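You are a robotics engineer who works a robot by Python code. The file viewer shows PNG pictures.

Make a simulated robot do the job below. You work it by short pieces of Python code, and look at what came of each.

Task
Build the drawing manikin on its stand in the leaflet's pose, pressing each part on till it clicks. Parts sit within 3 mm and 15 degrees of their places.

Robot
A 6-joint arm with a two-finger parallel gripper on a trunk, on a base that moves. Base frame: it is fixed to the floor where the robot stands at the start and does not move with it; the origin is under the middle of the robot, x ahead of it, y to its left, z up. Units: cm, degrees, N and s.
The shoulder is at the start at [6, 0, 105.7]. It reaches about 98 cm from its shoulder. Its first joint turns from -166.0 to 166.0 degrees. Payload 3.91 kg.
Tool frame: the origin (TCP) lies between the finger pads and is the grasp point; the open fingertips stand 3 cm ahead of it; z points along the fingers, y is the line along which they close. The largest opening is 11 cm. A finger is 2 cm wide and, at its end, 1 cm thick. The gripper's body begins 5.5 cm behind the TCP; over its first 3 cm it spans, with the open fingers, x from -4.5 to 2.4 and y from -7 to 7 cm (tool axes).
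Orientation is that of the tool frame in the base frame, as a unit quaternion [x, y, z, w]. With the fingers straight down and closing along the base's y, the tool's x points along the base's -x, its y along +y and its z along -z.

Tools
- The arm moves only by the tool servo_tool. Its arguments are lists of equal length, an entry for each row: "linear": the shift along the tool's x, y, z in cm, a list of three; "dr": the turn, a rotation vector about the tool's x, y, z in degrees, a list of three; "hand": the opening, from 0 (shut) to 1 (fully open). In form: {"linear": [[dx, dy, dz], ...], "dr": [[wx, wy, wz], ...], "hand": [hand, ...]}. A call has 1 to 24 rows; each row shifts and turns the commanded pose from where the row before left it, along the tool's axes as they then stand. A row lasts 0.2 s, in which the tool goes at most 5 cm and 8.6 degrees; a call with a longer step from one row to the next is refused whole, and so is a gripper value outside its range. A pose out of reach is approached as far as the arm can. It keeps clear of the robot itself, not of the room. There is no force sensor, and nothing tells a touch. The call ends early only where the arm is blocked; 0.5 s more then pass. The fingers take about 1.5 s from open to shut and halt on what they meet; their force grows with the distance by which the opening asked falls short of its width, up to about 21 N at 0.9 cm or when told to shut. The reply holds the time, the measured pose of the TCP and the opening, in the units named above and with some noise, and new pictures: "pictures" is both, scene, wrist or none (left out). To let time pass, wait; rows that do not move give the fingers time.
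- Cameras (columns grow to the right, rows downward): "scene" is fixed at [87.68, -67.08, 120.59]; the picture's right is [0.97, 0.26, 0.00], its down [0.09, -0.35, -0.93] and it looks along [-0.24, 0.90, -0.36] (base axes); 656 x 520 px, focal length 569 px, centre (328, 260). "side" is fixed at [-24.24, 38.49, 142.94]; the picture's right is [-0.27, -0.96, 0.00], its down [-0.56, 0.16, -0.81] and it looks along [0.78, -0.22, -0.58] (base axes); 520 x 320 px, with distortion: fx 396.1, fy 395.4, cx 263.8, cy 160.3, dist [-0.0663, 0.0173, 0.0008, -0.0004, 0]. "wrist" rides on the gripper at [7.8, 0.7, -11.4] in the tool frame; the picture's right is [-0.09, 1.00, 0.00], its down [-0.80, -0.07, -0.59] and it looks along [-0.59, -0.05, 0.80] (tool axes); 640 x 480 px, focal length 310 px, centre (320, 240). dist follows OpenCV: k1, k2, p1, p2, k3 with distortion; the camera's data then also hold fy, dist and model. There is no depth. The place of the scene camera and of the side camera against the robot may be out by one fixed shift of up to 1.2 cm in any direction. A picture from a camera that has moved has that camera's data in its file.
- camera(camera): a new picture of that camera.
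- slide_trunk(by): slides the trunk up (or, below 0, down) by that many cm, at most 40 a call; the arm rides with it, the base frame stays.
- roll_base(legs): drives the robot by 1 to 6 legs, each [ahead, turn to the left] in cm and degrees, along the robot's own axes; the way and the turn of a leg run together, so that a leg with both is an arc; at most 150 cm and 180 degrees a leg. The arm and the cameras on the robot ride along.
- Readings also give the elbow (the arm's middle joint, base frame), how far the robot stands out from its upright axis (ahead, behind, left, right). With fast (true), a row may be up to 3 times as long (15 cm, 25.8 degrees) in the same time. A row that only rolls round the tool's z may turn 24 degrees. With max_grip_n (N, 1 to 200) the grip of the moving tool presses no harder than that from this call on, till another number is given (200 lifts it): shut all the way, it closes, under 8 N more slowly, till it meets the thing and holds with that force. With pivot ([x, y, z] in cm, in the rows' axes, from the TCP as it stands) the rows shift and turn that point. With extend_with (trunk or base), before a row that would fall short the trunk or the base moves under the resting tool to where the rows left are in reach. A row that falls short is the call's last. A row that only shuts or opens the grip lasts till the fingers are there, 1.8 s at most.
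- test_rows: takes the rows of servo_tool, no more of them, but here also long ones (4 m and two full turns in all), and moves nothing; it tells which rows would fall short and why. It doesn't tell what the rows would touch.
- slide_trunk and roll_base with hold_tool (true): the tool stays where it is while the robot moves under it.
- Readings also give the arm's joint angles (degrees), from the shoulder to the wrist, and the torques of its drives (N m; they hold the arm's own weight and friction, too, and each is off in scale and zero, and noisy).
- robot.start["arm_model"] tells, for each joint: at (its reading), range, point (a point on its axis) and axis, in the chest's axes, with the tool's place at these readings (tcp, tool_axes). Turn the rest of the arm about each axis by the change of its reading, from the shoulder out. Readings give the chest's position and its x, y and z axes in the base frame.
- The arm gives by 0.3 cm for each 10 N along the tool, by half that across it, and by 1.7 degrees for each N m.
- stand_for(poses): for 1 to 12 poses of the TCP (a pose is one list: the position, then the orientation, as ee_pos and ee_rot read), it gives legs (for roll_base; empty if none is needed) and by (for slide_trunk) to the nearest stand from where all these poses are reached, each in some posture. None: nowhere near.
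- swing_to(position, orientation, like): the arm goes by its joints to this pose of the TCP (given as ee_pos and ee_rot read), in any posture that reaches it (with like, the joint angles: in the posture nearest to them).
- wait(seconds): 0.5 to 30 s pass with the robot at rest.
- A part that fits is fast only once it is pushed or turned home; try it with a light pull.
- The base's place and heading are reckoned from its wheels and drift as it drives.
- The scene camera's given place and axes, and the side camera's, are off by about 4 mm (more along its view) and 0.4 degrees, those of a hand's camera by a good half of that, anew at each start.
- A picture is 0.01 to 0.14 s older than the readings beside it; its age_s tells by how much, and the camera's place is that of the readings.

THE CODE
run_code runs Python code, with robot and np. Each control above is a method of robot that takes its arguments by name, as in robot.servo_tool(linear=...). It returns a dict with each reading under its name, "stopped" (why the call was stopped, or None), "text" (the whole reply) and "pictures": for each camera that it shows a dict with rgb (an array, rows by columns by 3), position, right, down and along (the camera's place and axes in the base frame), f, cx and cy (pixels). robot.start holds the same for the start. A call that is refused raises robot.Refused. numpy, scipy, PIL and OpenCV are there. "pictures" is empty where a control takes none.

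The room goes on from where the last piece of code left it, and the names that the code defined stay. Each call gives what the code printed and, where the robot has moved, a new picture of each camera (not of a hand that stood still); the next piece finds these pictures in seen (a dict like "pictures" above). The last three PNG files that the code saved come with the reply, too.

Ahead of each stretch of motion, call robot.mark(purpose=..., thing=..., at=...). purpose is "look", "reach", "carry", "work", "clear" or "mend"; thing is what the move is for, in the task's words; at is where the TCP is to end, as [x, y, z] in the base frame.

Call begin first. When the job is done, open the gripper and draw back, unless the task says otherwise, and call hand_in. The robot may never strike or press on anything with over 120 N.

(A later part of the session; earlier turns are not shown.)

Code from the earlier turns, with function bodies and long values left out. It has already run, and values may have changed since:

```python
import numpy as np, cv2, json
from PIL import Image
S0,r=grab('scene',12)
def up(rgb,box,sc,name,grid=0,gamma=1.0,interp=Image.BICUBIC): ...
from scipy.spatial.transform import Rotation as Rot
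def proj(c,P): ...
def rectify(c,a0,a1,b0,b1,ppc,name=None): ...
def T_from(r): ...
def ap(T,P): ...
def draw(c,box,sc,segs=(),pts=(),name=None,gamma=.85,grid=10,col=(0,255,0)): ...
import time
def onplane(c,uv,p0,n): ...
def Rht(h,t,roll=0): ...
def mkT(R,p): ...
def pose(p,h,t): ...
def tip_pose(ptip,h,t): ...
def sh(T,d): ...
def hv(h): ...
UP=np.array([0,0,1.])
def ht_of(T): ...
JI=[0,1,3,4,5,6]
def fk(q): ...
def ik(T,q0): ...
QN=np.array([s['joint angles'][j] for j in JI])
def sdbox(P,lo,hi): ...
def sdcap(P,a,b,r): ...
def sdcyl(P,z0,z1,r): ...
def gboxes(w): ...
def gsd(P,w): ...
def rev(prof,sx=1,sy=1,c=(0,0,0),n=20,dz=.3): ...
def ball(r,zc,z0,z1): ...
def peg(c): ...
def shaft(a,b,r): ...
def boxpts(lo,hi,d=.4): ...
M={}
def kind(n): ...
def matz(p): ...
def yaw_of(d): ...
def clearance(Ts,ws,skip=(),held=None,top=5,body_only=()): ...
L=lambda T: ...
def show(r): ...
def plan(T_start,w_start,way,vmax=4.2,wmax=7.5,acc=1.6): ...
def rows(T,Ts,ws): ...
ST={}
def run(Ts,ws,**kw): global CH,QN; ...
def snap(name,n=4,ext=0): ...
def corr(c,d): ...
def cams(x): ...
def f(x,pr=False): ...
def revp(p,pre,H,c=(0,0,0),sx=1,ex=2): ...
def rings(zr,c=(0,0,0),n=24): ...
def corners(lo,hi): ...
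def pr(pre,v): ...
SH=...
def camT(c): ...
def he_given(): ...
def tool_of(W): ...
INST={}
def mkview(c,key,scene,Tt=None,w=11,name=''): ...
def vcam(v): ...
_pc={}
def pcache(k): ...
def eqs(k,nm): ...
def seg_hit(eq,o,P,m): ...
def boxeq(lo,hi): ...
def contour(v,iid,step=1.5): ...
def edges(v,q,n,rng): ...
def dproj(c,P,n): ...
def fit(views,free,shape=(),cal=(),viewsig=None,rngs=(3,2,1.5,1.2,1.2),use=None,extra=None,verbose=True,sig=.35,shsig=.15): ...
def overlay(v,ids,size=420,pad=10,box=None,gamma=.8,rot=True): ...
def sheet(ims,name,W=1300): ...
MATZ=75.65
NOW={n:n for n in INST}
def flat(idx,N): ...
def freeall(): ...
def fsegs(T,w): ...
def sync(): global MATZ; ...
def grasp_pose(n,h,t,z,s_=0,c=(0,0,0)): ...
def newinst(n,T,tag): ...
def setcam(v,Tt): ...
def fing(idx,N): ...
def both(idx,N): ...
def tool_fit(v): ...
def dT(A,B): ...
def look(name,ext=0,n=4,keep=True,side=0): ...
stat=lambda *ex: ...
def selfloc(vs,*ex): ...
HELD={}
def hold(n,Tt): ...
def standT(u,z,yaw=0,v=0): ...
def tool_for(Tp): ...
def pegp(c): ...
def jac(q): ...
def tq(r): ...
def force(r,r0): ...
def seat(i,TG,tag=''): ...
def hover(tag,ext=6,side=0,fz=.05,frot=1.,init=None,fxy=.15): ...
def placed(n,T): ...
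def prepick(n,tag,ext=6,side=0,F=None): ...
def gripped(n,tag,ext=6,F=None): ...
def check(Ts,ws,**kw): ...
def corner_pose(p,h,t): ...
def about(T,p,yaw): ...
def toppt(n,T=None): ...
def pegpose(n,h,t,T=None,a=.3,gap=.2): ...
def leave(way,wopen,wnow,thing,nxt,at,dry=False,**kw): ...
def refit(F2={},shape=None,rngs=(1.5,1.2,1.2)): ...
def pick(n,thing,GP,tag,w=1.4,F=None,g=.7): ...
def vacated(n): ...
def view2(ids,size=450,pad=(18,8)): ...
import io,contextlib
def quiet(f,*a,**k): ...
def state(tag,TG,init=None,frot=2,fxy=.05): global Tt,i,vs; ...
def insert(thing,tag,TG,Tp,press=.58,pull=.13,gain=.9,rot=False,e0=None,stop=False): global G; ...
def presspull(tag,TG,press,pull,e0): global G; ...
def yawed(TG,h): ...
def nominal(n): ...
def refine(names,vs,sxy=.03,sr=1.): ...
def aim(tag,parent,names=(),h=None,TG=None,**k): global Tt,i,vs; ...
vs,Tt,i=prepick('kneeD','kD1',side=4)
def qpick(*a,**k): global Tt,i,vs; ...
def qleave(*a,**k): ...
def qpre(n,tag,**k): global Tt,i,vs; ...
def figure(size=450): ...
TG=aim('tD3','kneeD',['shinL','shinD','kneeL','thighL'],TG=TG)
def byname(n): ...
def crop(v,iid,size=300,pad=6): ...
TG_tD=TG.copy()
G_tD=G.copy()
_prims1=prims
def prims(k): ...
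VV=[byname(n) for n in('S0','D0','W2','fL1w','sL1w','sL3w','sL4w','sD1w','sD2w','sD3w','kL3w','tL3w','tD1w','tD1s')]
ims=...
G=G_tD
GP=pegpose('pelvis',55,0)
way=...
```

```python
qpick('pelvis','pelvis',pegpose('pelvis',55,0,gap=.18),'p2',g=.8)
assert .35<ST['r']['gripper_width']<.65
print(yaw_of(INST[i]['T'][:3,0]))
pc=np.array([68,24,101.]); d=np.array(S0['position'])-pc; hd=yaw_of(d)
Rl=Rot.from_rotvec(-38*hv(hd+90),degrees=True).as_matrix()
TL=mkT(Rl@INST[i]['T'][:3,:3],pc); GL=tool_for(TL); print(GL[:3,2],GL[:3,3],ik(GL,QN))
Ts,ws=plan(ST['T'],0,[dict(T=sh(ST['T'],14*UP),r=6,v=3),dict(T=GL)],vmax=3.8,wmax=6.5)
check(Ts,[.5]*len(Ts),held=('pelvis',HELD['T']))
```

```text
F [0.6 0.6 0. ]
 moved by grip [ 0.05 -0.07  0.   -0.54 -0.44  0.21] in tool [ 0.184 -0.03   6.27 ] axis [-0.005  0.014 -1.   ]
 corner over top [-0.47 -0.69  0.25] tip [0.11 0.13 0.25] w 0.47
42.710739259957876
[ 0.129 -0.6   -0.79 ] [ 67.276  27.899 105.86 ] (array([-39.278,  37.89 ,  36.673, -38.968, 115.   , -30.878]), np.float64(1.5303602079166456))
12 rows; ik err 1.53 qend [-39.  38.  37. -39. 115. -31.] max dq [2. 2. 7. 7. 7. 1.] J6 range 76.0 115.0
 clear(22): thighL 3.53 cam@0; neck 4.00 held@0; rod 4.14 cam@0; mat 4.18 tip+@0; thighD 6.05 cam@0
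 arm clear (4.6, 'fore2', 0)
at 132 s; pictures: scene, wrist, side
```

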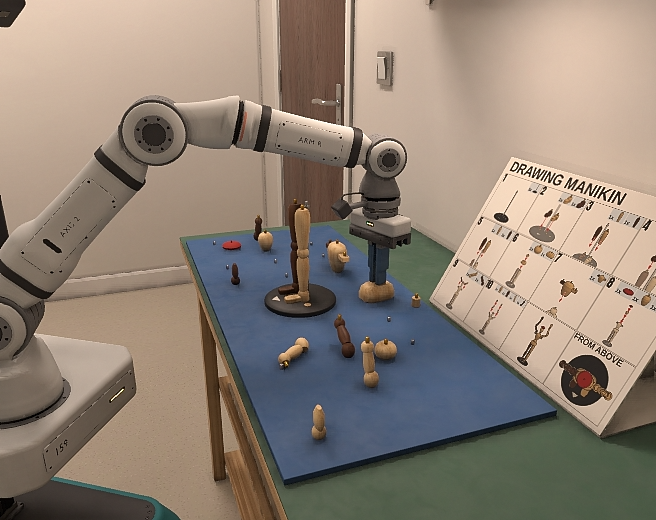

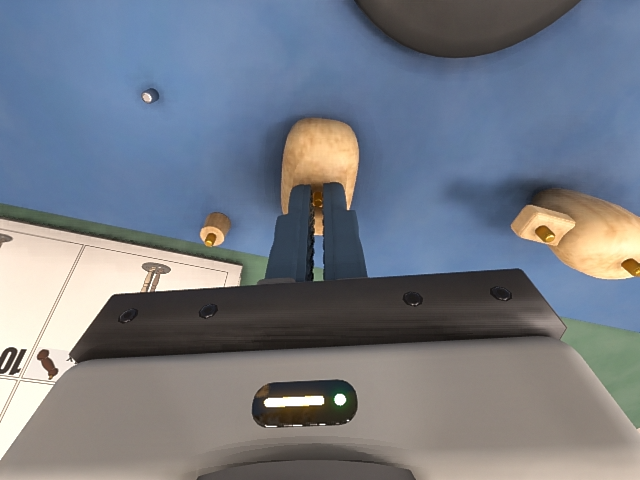

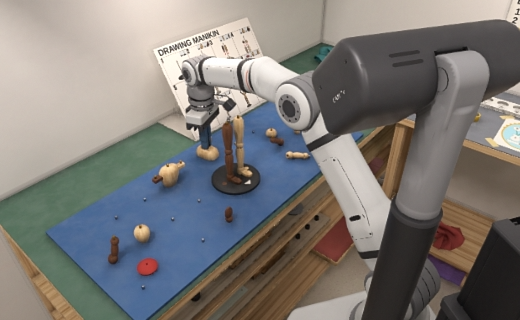

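```python
robot.mark(purpose='carry',thing='pelvis',at=[float(x) for x in sh(ST['T'],25*UP)[:3,3]])
z0=ST['r']['chest position'][2]
r=robot.slide_trunk(by=25); ST['r']=r; ST['T']=sh(ST['T'],25*UP); show(r); CH=np.array(r['chest position']); QN=np.array([r['joint angles'][j] for j in JI]); print(dT(T_from(r),ST['T']),z0)
assert .35<r['gripper_width']<.65
pc=np.array([66,24.5,101.5]); TL=mkT(Rl@INST[i]['T'][:3,:3],pc); GL=tool_for(TL)
Ts,ws=plan(ST['T'],0,[dict(T=GL)],vmax=3.8,wmax=6.5)
check(Ts,[.5]*len(Ts),held=('pelvis',HELD['T']))
robot.mark(purpose='look',thing='pelvis',at=[float(x) for x in GL[:3,3]])
r=run(Ts,ws,pictures='none')
vs,Tt,i=hover('p3',ext=10,fz=.1,frot=2)
Tp=INST[i]['T']; c=vcam(vs[1]); uv=proj(c,Tp[:3,3]).astype(int); box=(uv[0]-30,uv[1]-30,uv[0]+30,uv[1]+22)
a=draw(c,box,11,gamma=.5,grid=0); b=draw(c,box,11,pts=[ap(Tp,p) for p in([2,0,0],[-2,0,0],[0,1.4,0],[0,-1.4,0])],gamma=.5,grid=0); sheet([a,b],'a.png',W=1400)
print('+y',(proj(c,ap(Tp,[0,1.4,0]))-box[:2])*11,'-y',(proj(c,ap(Tp,[0,-1.4,0]))-box[:2])*11)
```

```text
t 135.7 stopped None pos [ 72.2   29.2  106.87] h,t,roll [54.925  0.053  0.102] w 0.47 q [-26.9, 37.9, 66.3, 0.1, 75.9, -28.0] chest [8.79, -0.1, 103.61]
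[-0.03  0.07 -0.11  0.1   0.05 -0.08] 78.75
9 rows; ik err 0.00 qend [-40.  37.  75. -33.  88.  -7.] max dq [2. 0. 1. 5. 2. 3.] J6 range 76.0 88.0
 clear(9): rod 9.77 tip+@8; thighL 10.85 tip+@8; thighD 11.05 tip+@8; kneeL 17.10 tip+@8; kneeD 17.14 tip+@8
 arm clear (25.4, 'fore2', 8)
t 137.8 stopped None pos [ 65.33  28.53 106.42] h,t,roll [ 61.604 -30.144 -26.735] w 0.47 q [-40.5, 36.8, 75.7, -32.7, 87.8, -7.2] chest [8.8, -0.09, 103.61]
 err pos [0.054 0.131 0.06 ] rot [ 0.343 -0.118  0.13 ] tq [0.29, -22.72, -7.59, -0.54, 0.34, -0.08]
p3 cam-cmd [-0.1  -0.07 -0.    0.22 -0.1   0.19] ee-cmd [ 0.05  0.13  0.06  0.34 -0.12  0.13]
 tool fit-cmd [-0.05  0.21  0.02  0.4  -0.13  0.19]
pelvis@p3 [ 65.943  24.771 101.553] yaw 37.4 lean [-7.6 34.3] sd [0.01 0.02 0.02 0.56 0.55 0.33] p3w:161/0.14 p3s:68/0.12
 slip in hand [-0.03  0.03  0.06  0.37  0.54 -0.15]
+y [290.428 372.95 ] -y [382.773 301.777]
at 138 s; pictures: scene, wrist, side, a.png
```

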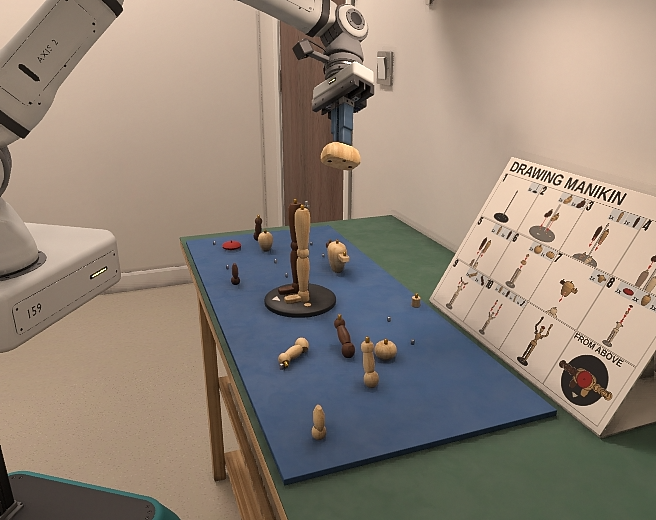

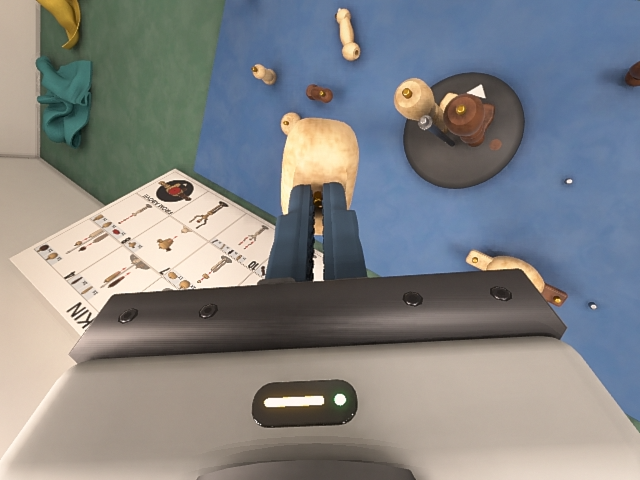

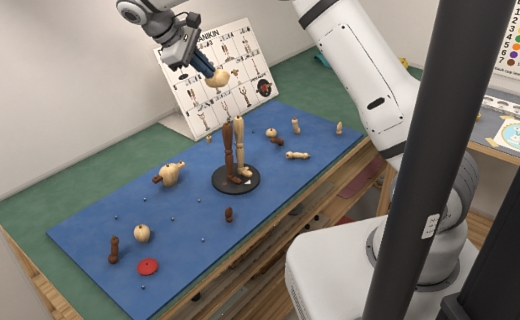

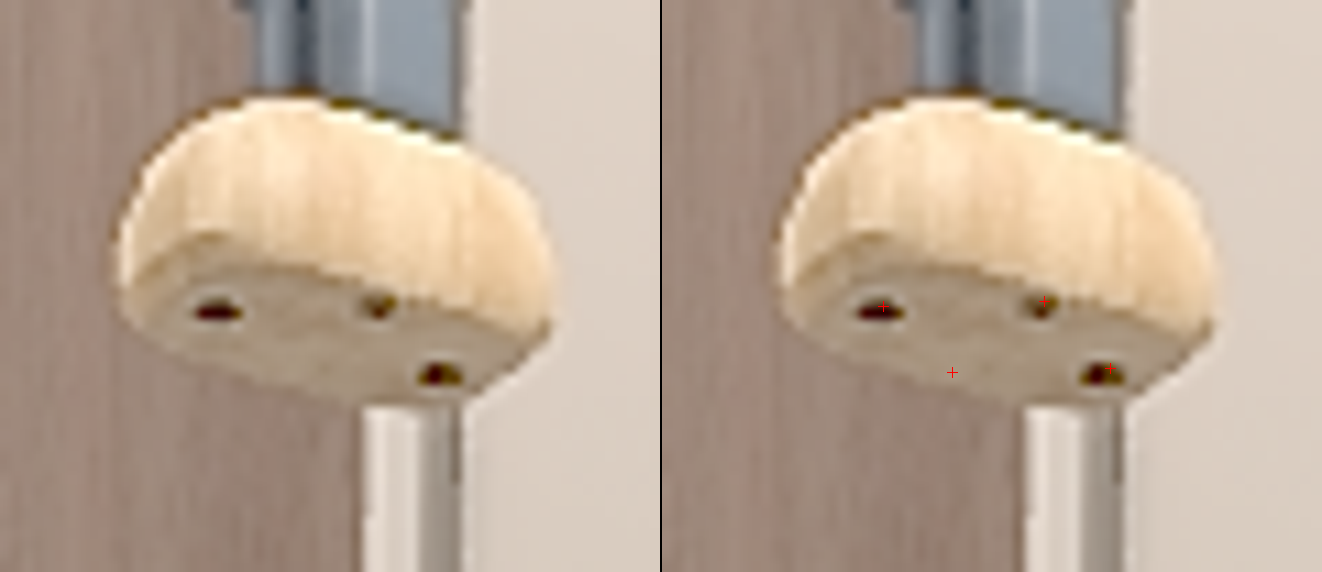

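```python
TG=standT(0,16.8,180); G=tool_for(TG); print(ht_of(G))
Ts,ws=plan(ST['T'],0,[dict(T=sh(G,3.5*UP),r=1.5),dict(T=sh(G,1.5*UP),v=1.2)],vmax=3.8,wmax=7)
check(Ts,[.5]*len(Ts),held=('pelvis',HELD['T']))
robot.mark(purpose='carry',thing='pelvis',at=[float(x) for x in G[:3,3]])
r=quiet(run,Ts,ws,pictures='none'); R0=r
_=aim('p4','thighL',['thighD'],TG=TG,sr=.3); print('to nominal',dT(INST[i]['T'],TG),'via grip',dT(Tt@HELD['T'],TG))
view2(['pelvis','thighL','thighD'],480)
```

```text
[136.933   0.268   0.783]
18 rows; ik err 0.00 qend [ -28.   21.  103.    0.   57. -109.] max dq [1. 2. 3. 4. 4. 9.] J6 range 57.0 88.0
 clear(18): rod 0.40 held@17; thighL 0.74 held@17; thighD 0.74 held@17; kneeD 11.01 tip-@17; kneeL 11.04 tip+@17
 arm clear (20.7, 'fore2', 17)
  thighL base [ 2.02 -0.02  9.8 ] top [ 2.05 -0.03 16.8 ]
  thighD base [-2.    0.01  9.8 ] top [-1.99  0.02 16.8 ]
p4 tool-cmd [ 0.05  0.15 -0.01  0.05 -0.04 -0.12] slip [ 0.01 -0.01  0.03 -0.01 -0.18  0.06] w 0.47
 part-seat [-1.08  1.84  1.52  0.03 -0.21 -0.07] via grip [-1.09  1.85  1.49  0.05 -0.04 -0.12]
to nominal [ 0.07  0.14  1.52  0.03 -0.21 -0.07] via grip [ 0.05  0.15  1.49  0.05 -0.04 -0.12]
at 142 s; pictures: scene, wrist, side, a.png
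```

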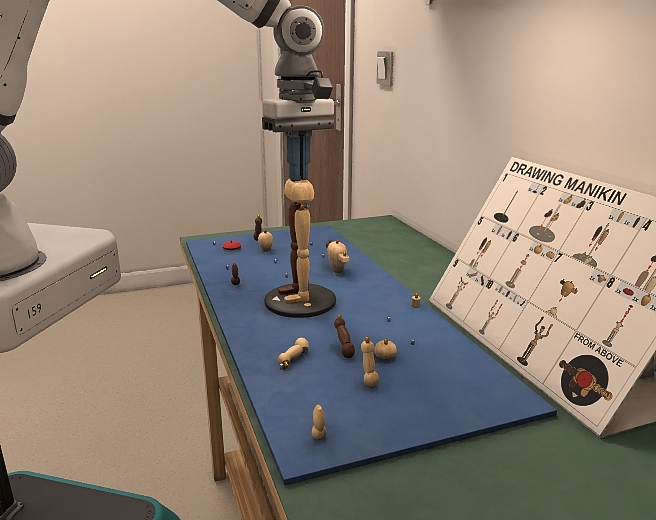

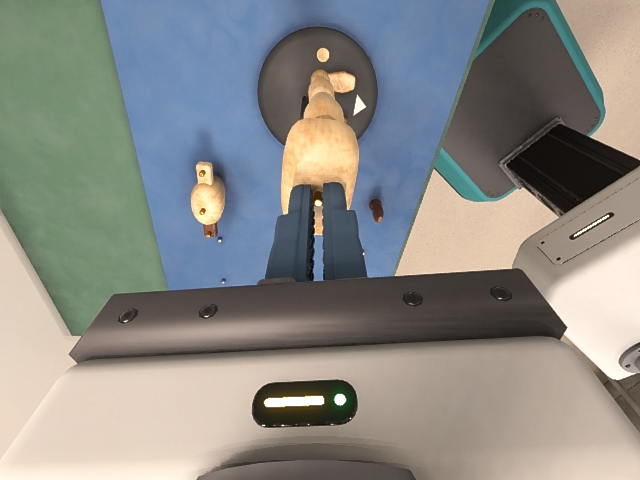

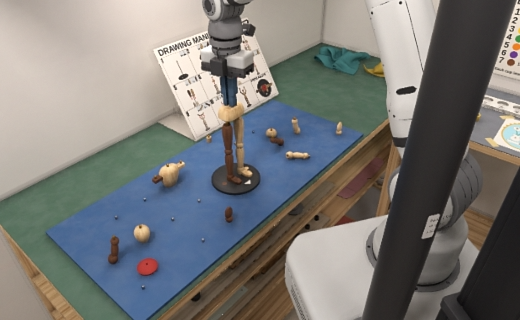

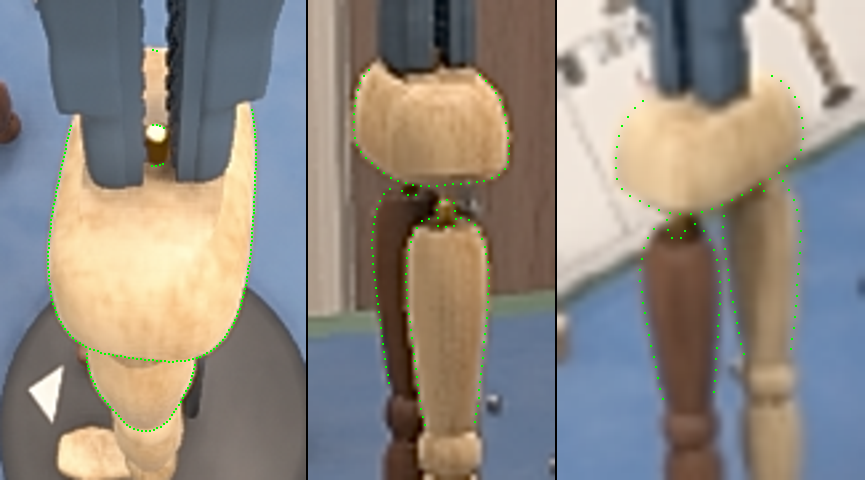

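```python
ok=insert('pelvis','p',TG,INST[i]['T'],press=.85,pull=.16); print(ok)
view2(['pelvis','thighL','thighD'],400)
```

```text
on peg: F [  3.6  -0.  -11.9] dz 0.56
HALT
px F [  3.6  -0.  -11.9] give 0.56 part in seat [0.01 0.02 0.82] [-0.2 -0.2  0.1] slip [0.05 0.03 0.13 0.07 0.32 0.21] w 0.47
False
at 143 s; pictures: scene, wrist, side, a.png
```

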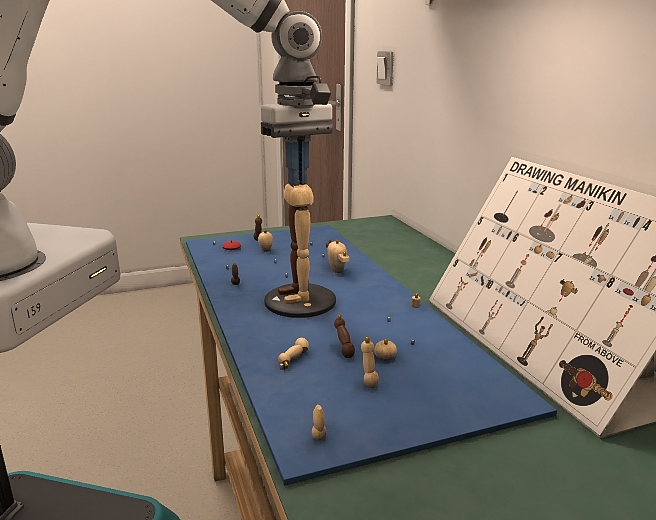

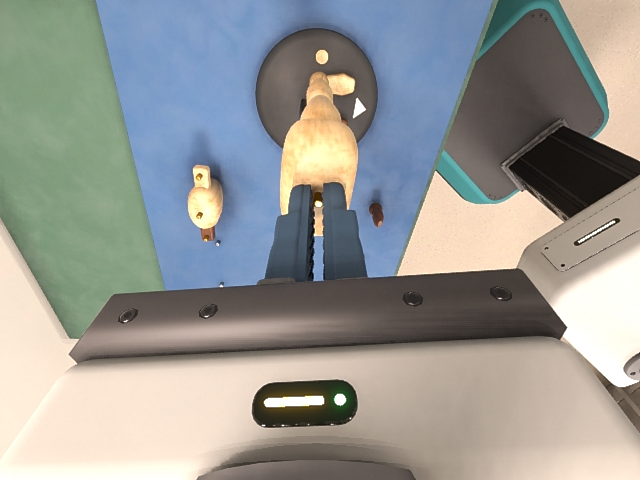

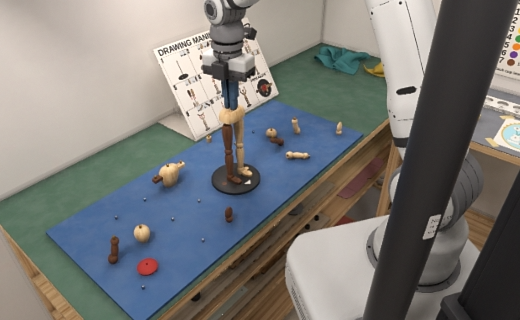

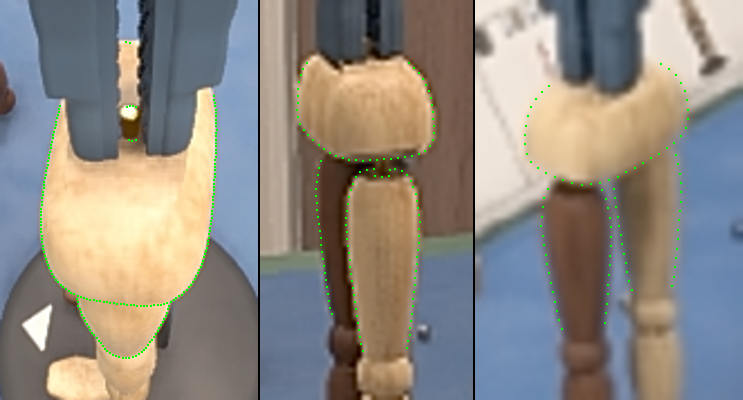

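```python
v=byname('p3w'); v['scene']['pelvis']='pelvis@p3'
c=vcam(v); Ts_=INST['stand']['T']
pts=[ap(Ts_,p) for p in([2,0,17.58],[-2,0,17.58],[0,1.4,17.58])]
box=(385,70,505,150); im=draw(c,box,10,pts=pts,gamma=1.0,grid=10,name='a.png'); print([((proj(c,p)-box[:2])*10).round() for p in pts])
vS=byname('p1s'); c=vcam(vS); box=(286,194,318,220); a=draw(c,box,22,pts=pts+[p-.78*UP for p in pts],gamma=.7,grid=0)
vS=byname('p3s'); c=vcam(vS); b=draw(c,box,22,gamma=.7,grid=0); sheet([a,b],'b.png',W=1500)
```

```text
[array([210., 223.]), array([761., 391.]), array([385., 511.])]
at 143 s; pictures: a.png, b.png
```

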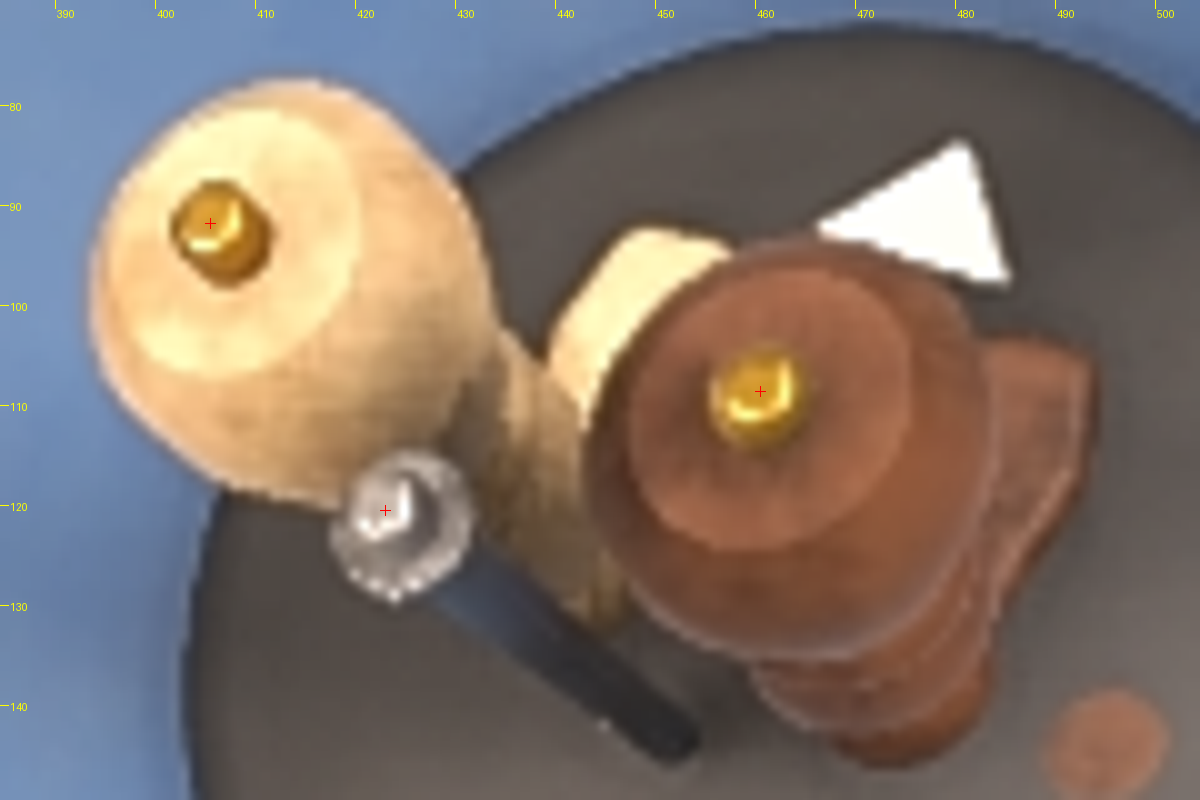

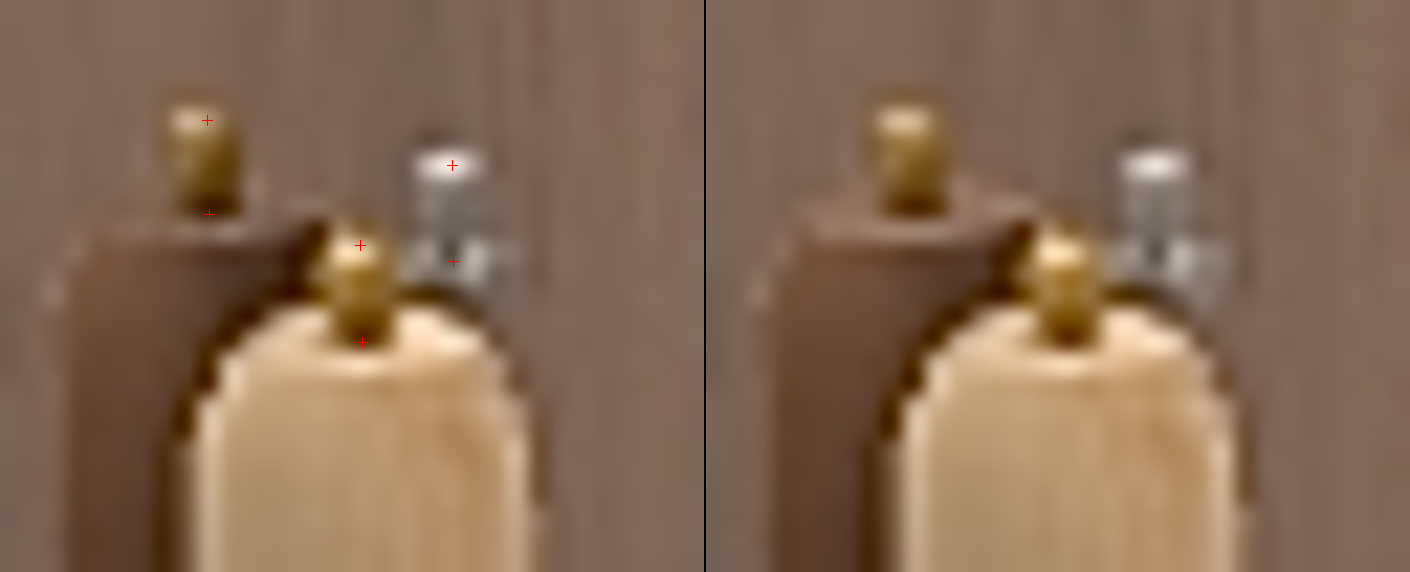

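```python
vS=byname('p3s'); c=vcam(vS); Tp=INST['pelvis@p3']['T']; img=np.asarray(vS['c']['rgb']).mean(-1)
for p in([2,0,0],[-2,0,0],[0,-1.4,0]):
    q=proj(c,ap(Tp,p)); x0,y0=int(q[0]),int(q[1]); sub=img[y0-1:y0+3,x0-3:x0+4]; w=np.clip(np.median(img[y0-1:y0+3,x0-4:x0+5])-8-sub,0,None); yy,xx=np.mgrid[y0-1:y0+3,x0-3:x0+4]+.5
    uv=np.array([(w*xx).sum(),(w*yy).sum()])/w.sum(); print(p,(uv-q).round(2),ap(np.linalg.inv(Tp),onplane(c,uv,Tp[:3,3],Tp[:3,2])).round(2))
A=INST[i]['T'].copy(); Ti=np.linalg.inv(INST['stand']['T'])
for v in vs:
    INST[i]['T']=A.copy(); idx,sd=fit([v],{i:dict(x=.3,y=.3,rz=3 if v['key']=='W' else .01)},verbose=0); P=ap(Ti,INST[i]['T'][:3,3]).round(2); out=[v['name'],'pelvis',P,round(yaw_of((Ti@INST[i]['T'])[:3,0]),1)]
    for n in('thighL','thighD'):
        j=NOW[n]; B=INST[j]['T'].copy(); fit([v],{j:dict(x=.3,y=.3)},verbose=0); out+=[n,ap(Ti,INST[j]['T'][:3,3]).round(2)[:2]]; INST[j]['T']=B
    print(*out)
INST[i]['T']=A
def crop(v,iid,size=300,pad=6,gamma=1.0):
    c=vcam(v); uv=proj(c,ap(INST[iid]['T'],M[INST[iid]['k']])); lo=uv.min(0)-pad;hi=uv.max(0)+pad; box=(int(lo[0]),int(lo[1]),int(hi[0])+1,int(hi[1])+1)
    im=up(v['c']['rgb'],box,size/(box[3]-box[1]),None,gamma=gamma); return im.rotate(180) if v['key']=='W' else im
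sheet([crop(byname('sDpw'),'uarmL',300),crop(byname('sD2w'),'uarmL',300)],'a.png',W=1500)
sheet([up(vs[1]['c']['rgb'],(280,178,320,220),16,None,gamma=.6),up(vs[2]['c']['rgb'],(212,100,252,135),19,None,gamma=1.)],'b.png',W=1500)
```

```text
[2, 0, 0] [-0.68  0.57] [2.01 0.25 0.  ]
[-2, 0, 0] [-0.32  0.4 ] [-1.97  0.16  0.  ]
[0, -1.4, 0] [-0.37  0.53] [ 0.05 -1.2   0.  ]
nothing seen
pxw pelvis [-0.   -0.02 17.62] -179.9 thighL [ 2.02 -0.01] thighD [-2.    0.01]
pxs pelvis [ 0.01 -0.04 17.62] -179.9 thighL [ 2.16 -0.07] thighD [-1.94  0.01]
pxd pelvis [ 0.04  0.09 17.62] -179.9 thighL [2.05 0.01] thighD [-1.98  0.03]
at 143 s; pictures: a.png, b.png
```

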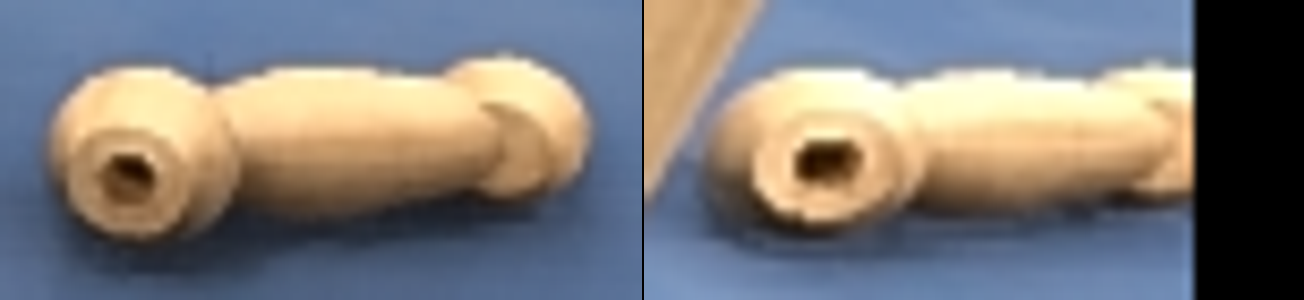

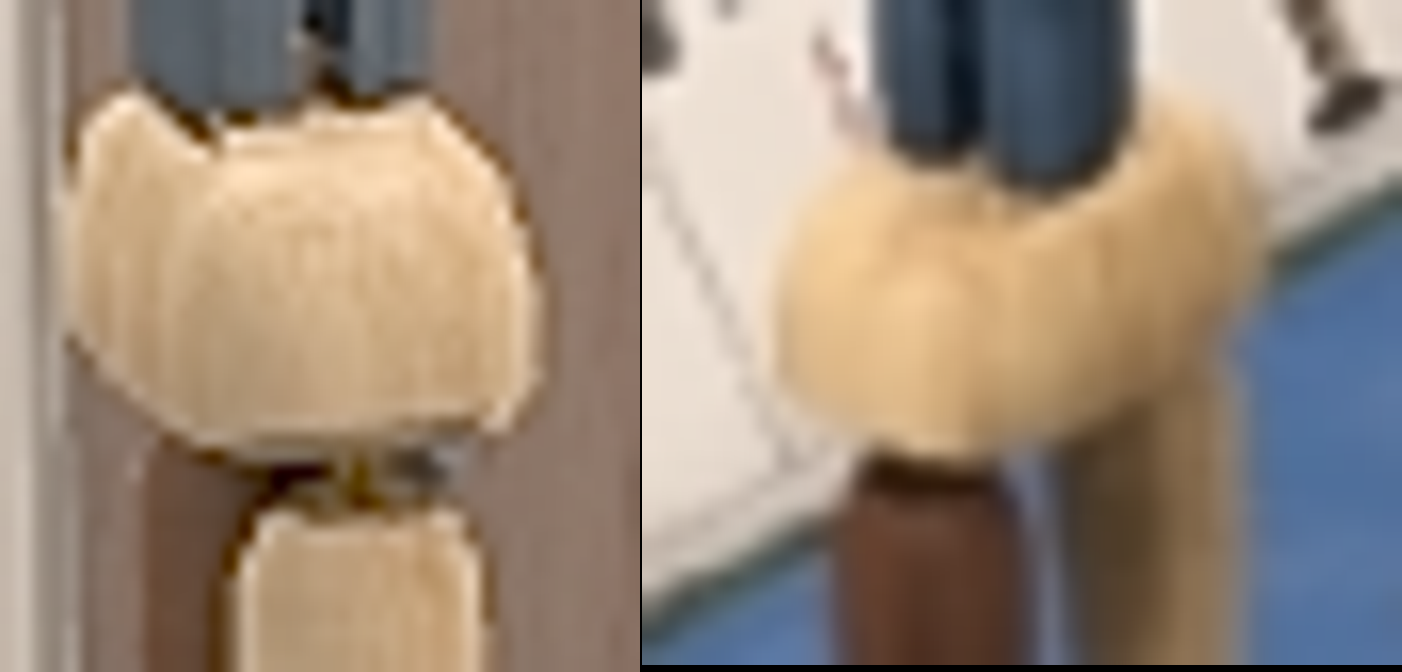

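```python
TG=standT(0,16.8,180,.2); hold('pelvis',Tt)
e=Tt[2,3]-ST['T'][2,3]; cur=INST[i]['T'][:3,3]
G=sh(ST['T'],np.r_[(TG[:3,3]-cur)[:2],e-(cur[2]-TG[2,3])]); print(G[:3,3]-ST['T'][:3,3])
robot.mark(purpose='mend',thing='pelvis',at=[float(x) for x in G[:3,3]])
A=sh(ST['T'],(e+.3)*UP)
Ts=[sh(ST['T'],.45*UP),A,sh(G,1.15*UP),sh(G,1.1*UP),sh(G,.9*UP),sh(G,.65*UP),sh(G,.4*UP),sh(G,.15*UP)]
r=quiet(run,Ts,[0]*len(Ts),pictures='none'); F=force(r,R0); print('F',F)
D,e=state('py',TG,init=sh(TG,.3*UP),frot=2,fxy=.2)
if D[2,3]<.35:
    robot.mark(purpose='work',thing='pelvis',at=[float(x) for x in G[:3,3]])
    ok=presspull('pz',TG,.75,.16,0); print(ok)
view2(['pelvis','thighL','thighD'],400)
```

```text
[ 0.185  0.12  -0.258]
F [-1.7 -1.3 -1.1]
py F [-1.7 -1.3 -1.1] give 0.05 part in seat [-0.03  0.02  0.2 ] [ 0.3  0.2 -0.4] slip [-0.03 -0.05 -0.   -0.41 -0.06 -0.46] w 0.47
pzp F [ -2.3  -0.3 -16.1] give 0.79 part in seat [-0.05  0.    0.08] [-0.  -0.2 -0.4] slip [-0.05 -0.04  0.03 -0.16  0.42 -0.45] w 0.47
pzq F [-3.9 -1.3  6.5] give -0.13 part in seat [-0.06 -0.02  0.08] [-0.1  0.  -0.5] slip [-0.03 -0.04  0.   -0.2  -0.13 -0.56] w 0.47
rose 0.00
True
at 146 s; pictures: scene, wrist, side, a.png
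```

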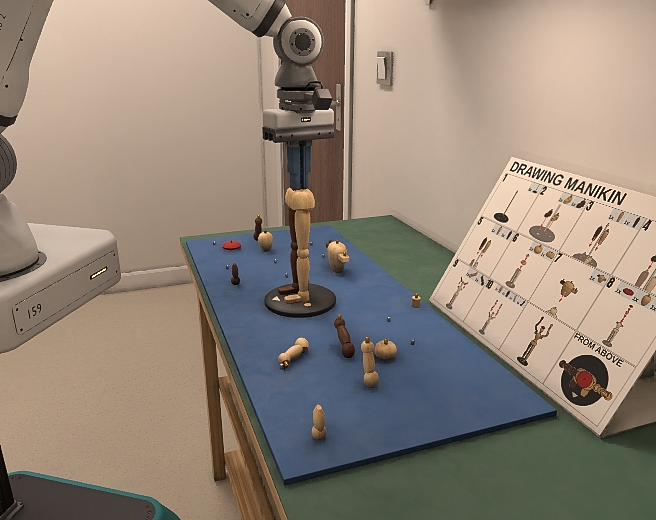

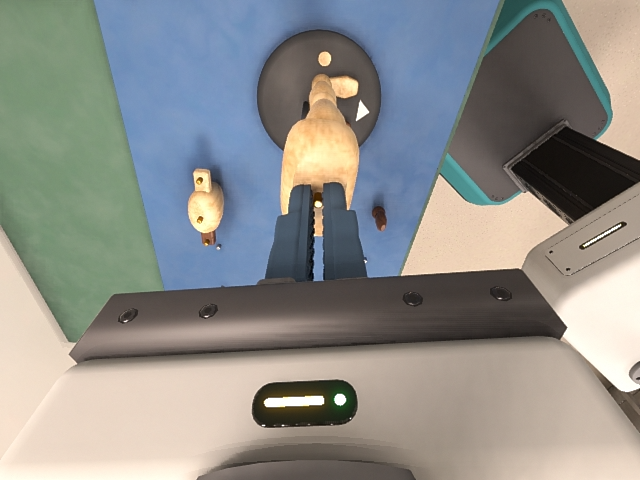

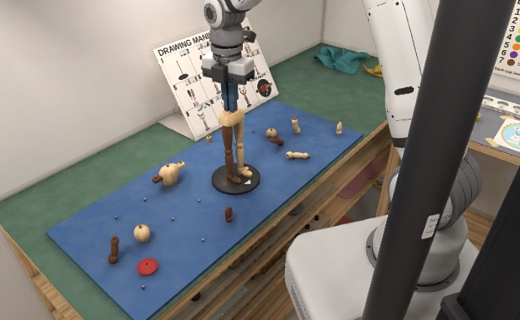

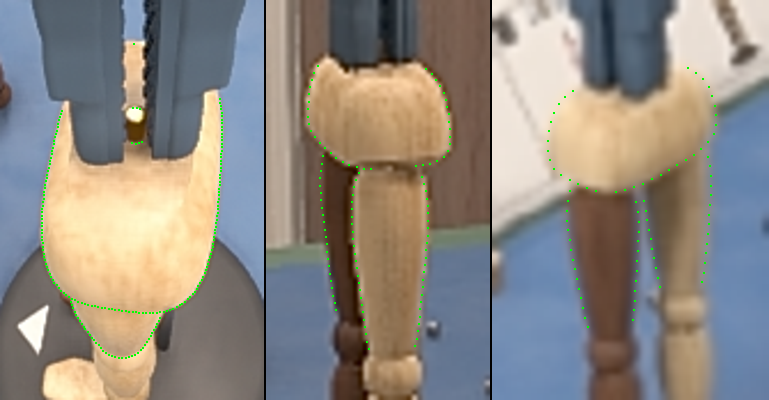

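```python
robot.mark(purpose='work',thing='pelvis',at=[float(x) for x in G[:3,3]])
zs=[-.2,-.6,-1.0,-1.25,-1.25]
quiet(run,[sh(G,z*UP) for z in zs],[0]*len(zs),pictures='none'); D,e=state('pw',TG,init=INST[i]['T'])
print('tool z',[(n,round(tool_fit(byname(n))[2,3],2)) for n in('pxw','pyw','pzpw','pzqw','pww')])
GP=pegpose('waist',60,0); print(clearance([GP],[1.5]),ik(GP,QN)[0].round())
```

```text
pw F [ -1.7   0.4 -24.3] give 1.25 part in seat [-0.04  0.    0.08] [-0.2  0.1 -0.4] slip [-0.05 -0.05  0.04 -0.33  0.23 -0.5 ] w 0.47
tool z [('pxw', np.float64(100.91)), ('pyw', np.float64(100.29)), ('pzpw', np.float64(100.13)), ('pzqw', np.float64(100.17)), ('pww', np.float64(100.13))]
waist 0.20 tip+@0; mat 2.41 tip+@0; uarmD 2.91 tip+@0; pin_thighD 5.00 tip-@0; farmL 5.04 fin-@0 [ -8.  53.  82.  -0.  45. -52.]
at 148 s; pictures: scene, wrist, side
```

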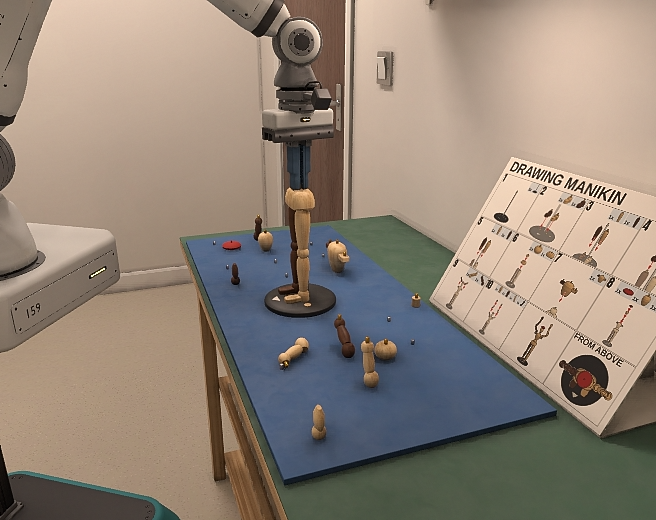

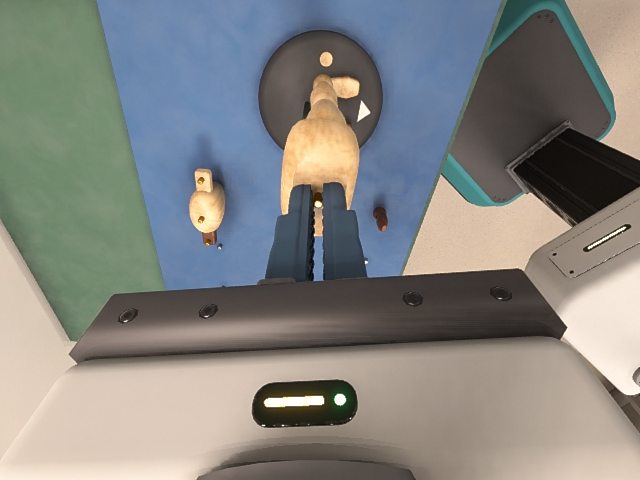

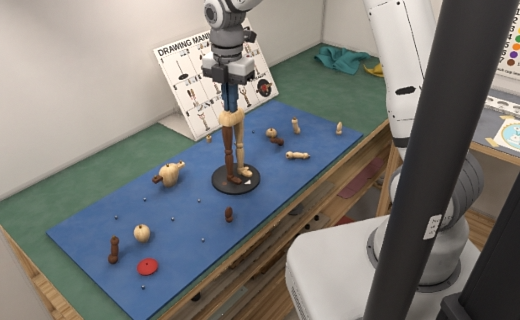

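```python
placed('pelvis',sh(TG,.03*UP))
way=[dict(T=sh(G,3*UP),w=1.2,r=2,v=1.8),dict(T=pose([71,12,101],95,0),w=1.7,r=6),dict(T=sh(GP,8*UP),w=1.7,r=3),dict(T=sh(GP,1.8*UP),w=1.7,v=3)]
qleave(way,1.2,.5,'pelvis','waist',GP)
qpre('waist','w1')
sheet([overlay(vs[0],NOW.values(),box=(180,60,460,280),size=350),figure(550)],'a.png')
```

```text
19 rows; ik err 0.00 qend [ -8.  51.  82.  -0.  47. -52.] max dq [3. 3. 2. 0. 3. 6.] J6 range 47.0 60.0
 clear(34): pelvis -0.12 tip-@1; waist 1.40 tip+@33; rod 2.06 tip-@2; thighD 2.51 tip-@1; thighL 2.58 tip+@1
 arm clear (14.8, 'fore2', 18)
 tool fit-cmd [ 0.05  0.1   0.13  0.01 -0.1  -0.03]
waist [77.178  8.16  75.75 ] yaw 0.0 lean [0. 0.] sd [0.01 0.01] w1w:118/0.31 w1s:45/0.18 w1d:17/0.37
 moved [ 0.02 -0.12  0.    0.    0.    0.  ]
at 152 s; pictures: scene, wrist, side, a.png
```

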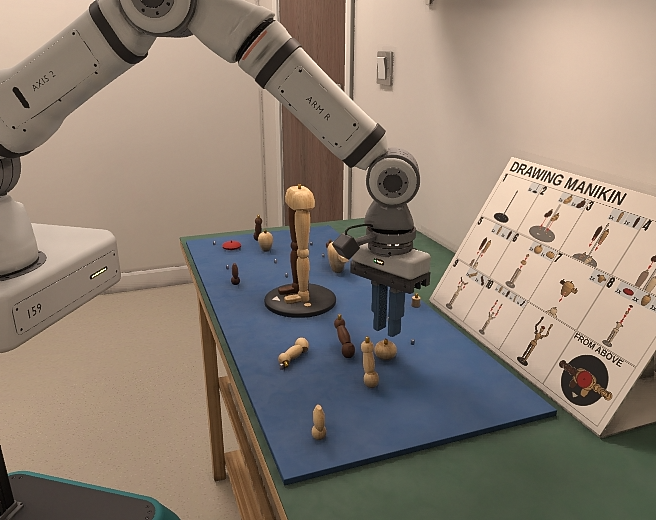

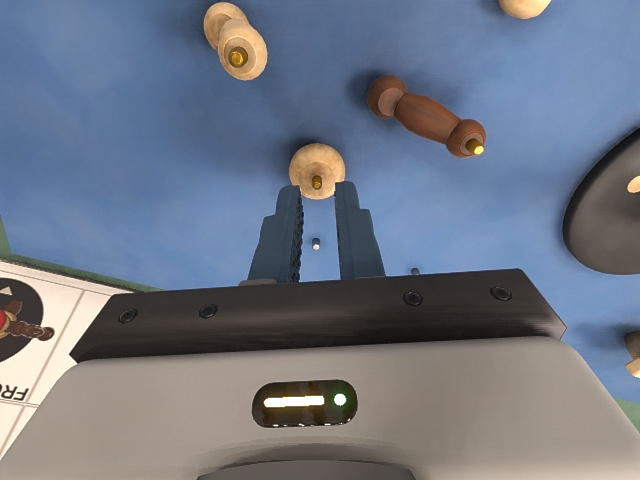

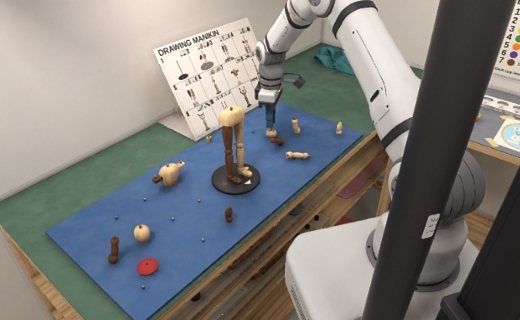

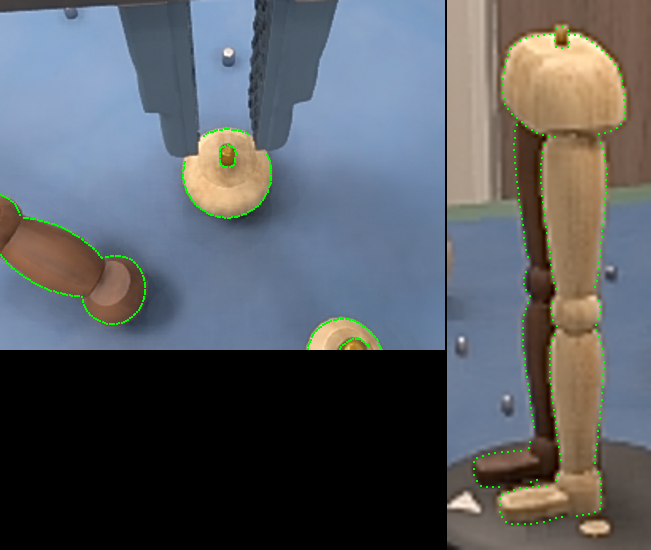

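```python
KEEP=['S0','D0','W2','W3','fDw','fD2w','fD4w','fL1w','sL1w','sL4w','sD1w','sD3w','kL1w','kD1w','kD3w','tL1w','tD1w','p1w','w1w','w1s']
t=time.time()
with contextlib.redirect_stdout(io.StringIO()) as b: refit(shape=['waist','chest','neck','head','beret','uarm','farm','hand'],rngs=(2,1.2,1.2))
print(b.getvalue()[:260],time.time()-t)
for k in('waist','chest','neck','head','beret','uarm','farm','hand'): print(k,{a:round(float(b),2) for a,b in SH[k].items()})
print(INST['stand']['T'][:3,3],yaw_of(INST['stand']['T'][:3,0]),MATZ)
for n in('waist','chest','neck','head','beret','uarmD','uarmL','farmL','farmD','handL','handD'): T=INST[n]['T']; print(n,T[:3,3].round(2),round(yaw_of(T[:3,0]),1),end=' | ')
print(dT(tool_fit(vs[0]),ST['T']))
sheet([overlay(vs[0],NOW.values(),box=(190,0,500,220),size=450),crop(byname('kD1w'),'head',300),crop(byname('tL3w'),'head',300),crop(byname('sL4w'),'head',300),crop(byname('S0'),'head',300)],'a.png')
```

```text
{'S': array([-0.123,  0.432, -0.071, -0.403, -0.322,  0.052]), 'D': array([-0.093, -0.598,  0.603,  0.41 ,  0.125, -0.212]), 'W': array([ 0.033, -0.157, -0.125, -0.073, -0.094,  0.035])}
W2 [-0.06 -0.05 -0.05 -0.18  0.21 -0.1 ]; W3 [ 0.02 -0.01  0.07  0.03 -0. 24.98016047477722
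waist {'H': 2.21, 'r0': 1.06, 'r1': 1.25, 'r2': 1.59, 'r3': 1.72, 'r4': 1.58, 'r5': 1.36, 'r6': 1.09}
chest {'H': 6.03, 'sx': 1.56, 'ex': 2.05, 'r0': 1.0, 'r1': 1.23, 'r2': 1.45, 'r3': 1.77, 'r4': 1.84, 'r5': 1.58, 'r6': 0.87, 'sh': 4.19, 'hs': 4.71, 'ts': 1.12, 'ws': 0.69, 'ls': 4.9}
neck {'H': 1.67, 'r': 0.77}
head {'H': 4.22, 'sx': 1.01, 'r0': 0.77, 'r1': 1.04, 'r2': 1.26, 'r3': 1.67, 'r4': 1.69, 'r5': 1.38, 'r6': 0.9}
beret {'H': 1.4, 'r0': 1.39, 'r1': 1.72, 'r2': 1.85, 'r3': 2.19, 'r4': 1.9, 'r5': 1.02, 'r6': 0.4, 'hn': 0.26}
uarm {'H': 2.48, 'r0': 0.61, 'r1': 0.82, 'r2': 1.0, 'r3': 1.03, 'r4': 0.78, 'r5': 0.36, 'r6': -0.02, 'dx': 3.75, 'Ht': 4.43, 'H2': 1.52, 'q0': 0.51, 'q1': 0.66, 'q2': 0.81, 'q3': 0.89, 'q4': 0.82, 'q5': 0.68, 'q6': 0.56, 's0': 0.6, 's1': 0.89, 's2': 0.56}
farm {'H': 2.03, 'r0': 0.63, 'r1': 0.79, 'r2': 0.95, 'r3': 1.07, 'r4': 0.97, 'r5': 0.82, 'r6': 0.65, 'dx': 1.61, 'Ht': 5.92, 'H2': 1.68, 'q0': 0.31, 'q1': 0.55, 'q2': 0.62, 'q3': 0.9, 'q4': 0.86, 'q5': 0.75, 'q6': 0.57, 's0': 0.39, 's1': 0.83, 's2': 0.57}
hand {'H': 1.48, 'r0': 0.54, 'r1': 0.68, 'r2': 0.82, 'r3': 0.9, 'r4': 0.83, 'r5': 0.72, 'r6': 0.46, 'z0': 1.41, 'Ht': 4.3, 'sx': 1.86, 'dx': 0.0, 'q0': 0.43, 'q1': 0.47, 'q2': 0.6, 'q3': 0.61, 'q4': 0.53, 'q5': 0.26, 'q6': 0.26}
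[58.884 23.561 77.164] -55.394272651277895 75.76078706780962
waist [77.13  8.23 75.77] 0.0 | chest [61.65 40.67 75.76] -55.3 | neck [79.6  27.49 75.73] 0.0 | head [42.93 48.37 75.76] 0.0 | beret [34.67 47.87 75.77] 0.0 | uarmD [71.64  6.91 75.76] 124.5 | uarmL [63.83  7.29 77.15] -140.9 | farmL [76.47 -0.08 75.77] 124.9 | farmD [38.41 54.95 75.76] -55.7 | handL [ 72.41 -12.64  75.77] 124.8 | handD [43.99 28.44 75.76] 124.9 | [-0.02  0.16  0.12 -0.05 -0.22  0.05]
at 152 s; pictures: a.png
```

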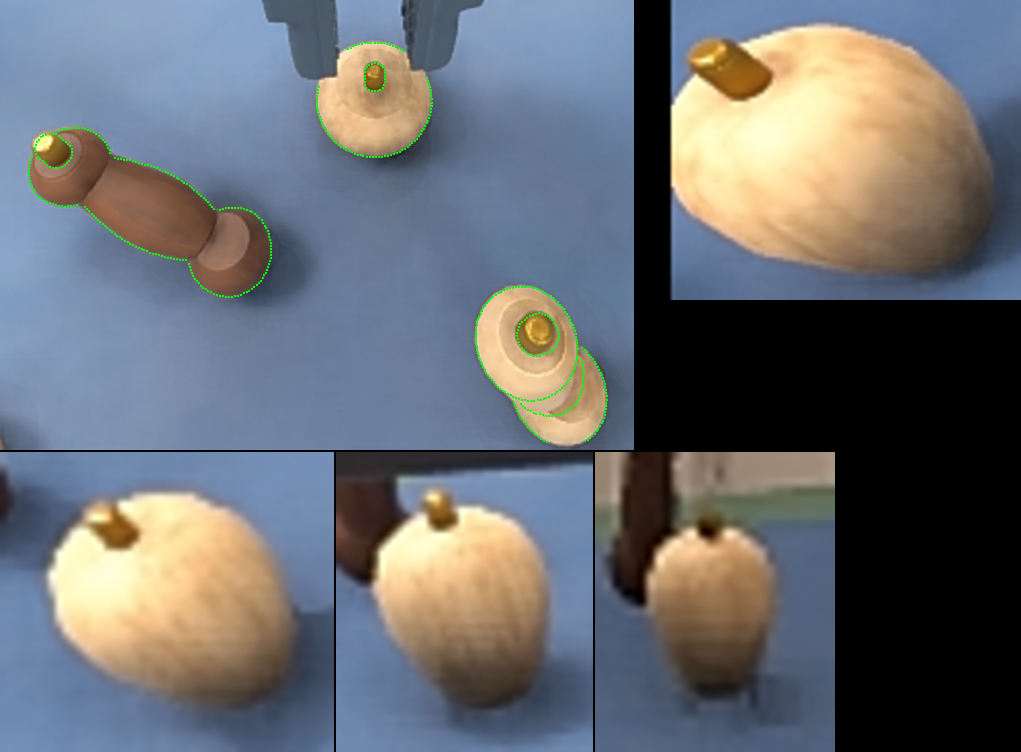

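```python
SH['uarm'].update(H=2.0,**pr('r',[.62,.8,.97,1.05,.96,.8,.62]))
SH['farm'].update(H=2.0,**pr('r',[.62,.8,.97,1.05,.96,.8,.62]),H2=1.55,**pr('q',[.52,.66,.82,.9,.83,.69,.56]))
NOM={'footL':(2,0,-86.5,0),'footD':(-2,0,-87,0),'shinL':(2,1.8,0,0),'shinD':(-2,1.8,0,0),'kneeL':(2,8.2,0,0),'kneeD':(-2,8.2,0,0),'thighL':(2,9.8,0,0),'thighD':(-2,9.8,0,0),'pelvis':(0,16.82,180,.2)}
def anchor():
    for n,a in NOM.items():
        if NOW[n].endswith('@on'): INST[NOW[n]]['T']=standT(*a)
    sync()
anchor()
qpick('waist','waist',pegpose('waist',60,0),'w2',g=.8)
assert .35<ST['r']['gripper_width']<.65
vacated('waist')
TG=yawed(mkT(np.eye(3),toppt('pelvis')),60); G=tool_for(TG); print(ht_of(G))
Ts,ws=plan(ST['T'],0,[dict(T=sh(ST['T'],3*UP),r=1,v=1.5),dict(T=sh(ST['T'],16*UP),r=8),dict(T=sh(G,4*UP+4*hv(-40)),r=3.5),dict(T=sh(G,1.5*UP),v=1.3)],vmax=4)
check(Ts,[.5]*len(Ts),held=('waist',HELD['T'],'pin_waist'))
robot.mark(purpose='carry',thing='waist',at=list(G[:3,3]))
r=quiet(run,Ts,ws,pictures='none'); R0=r
TG=aim('w3','pelvis',TG=TG,sr=.3)
view2(['waist','pelvis'],380)
```

```text
F [-1.  -0.2  0.8]
 moved by grip [-0.1   0.03  0.   -0.02 -0.31  0.  ] in tool [0.009 0.011 5.313] axis [ 0.001  0.003 -1.   ]
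 corner over top [-0.48 -0.87  0.1 ] tip [0.02 0.   0.11] w 0.47
[60.    -0.037  0.153]
16 rows; ik err 0.00 qend [-28.  19. 102.   0.  59. -32.] max dq [3. 4. 4. 0. 4. 3.] J6 range 45.0 63.0
 clear(34): pelvis 0.75 held@33; pin_waist 2.46 tip+@0; uarmD 2.96 held@0; mat 3.24 tip+@0; rod 3.44 held@33
 arm clear (14.5, 'fore2', 0)
  pelvis base [-0.    0.19 16.86] top [-0.    0.19 19.88]
w3 tool-cmd [-0.18  0.15 -0.01 -0.16 -0.27  0.07] slip [ 0.01  0.   -0.   -0.07 -0.05 -0.  ] w 0.47
 part-seat [-0.14  0.14  1.45 -0.23 -0.32  0.07] via grip [-0.15  0.14  1.45 -0.16 -0.27  0.07]
at 157 s; pictures: scene, wrist, side, a.png
```

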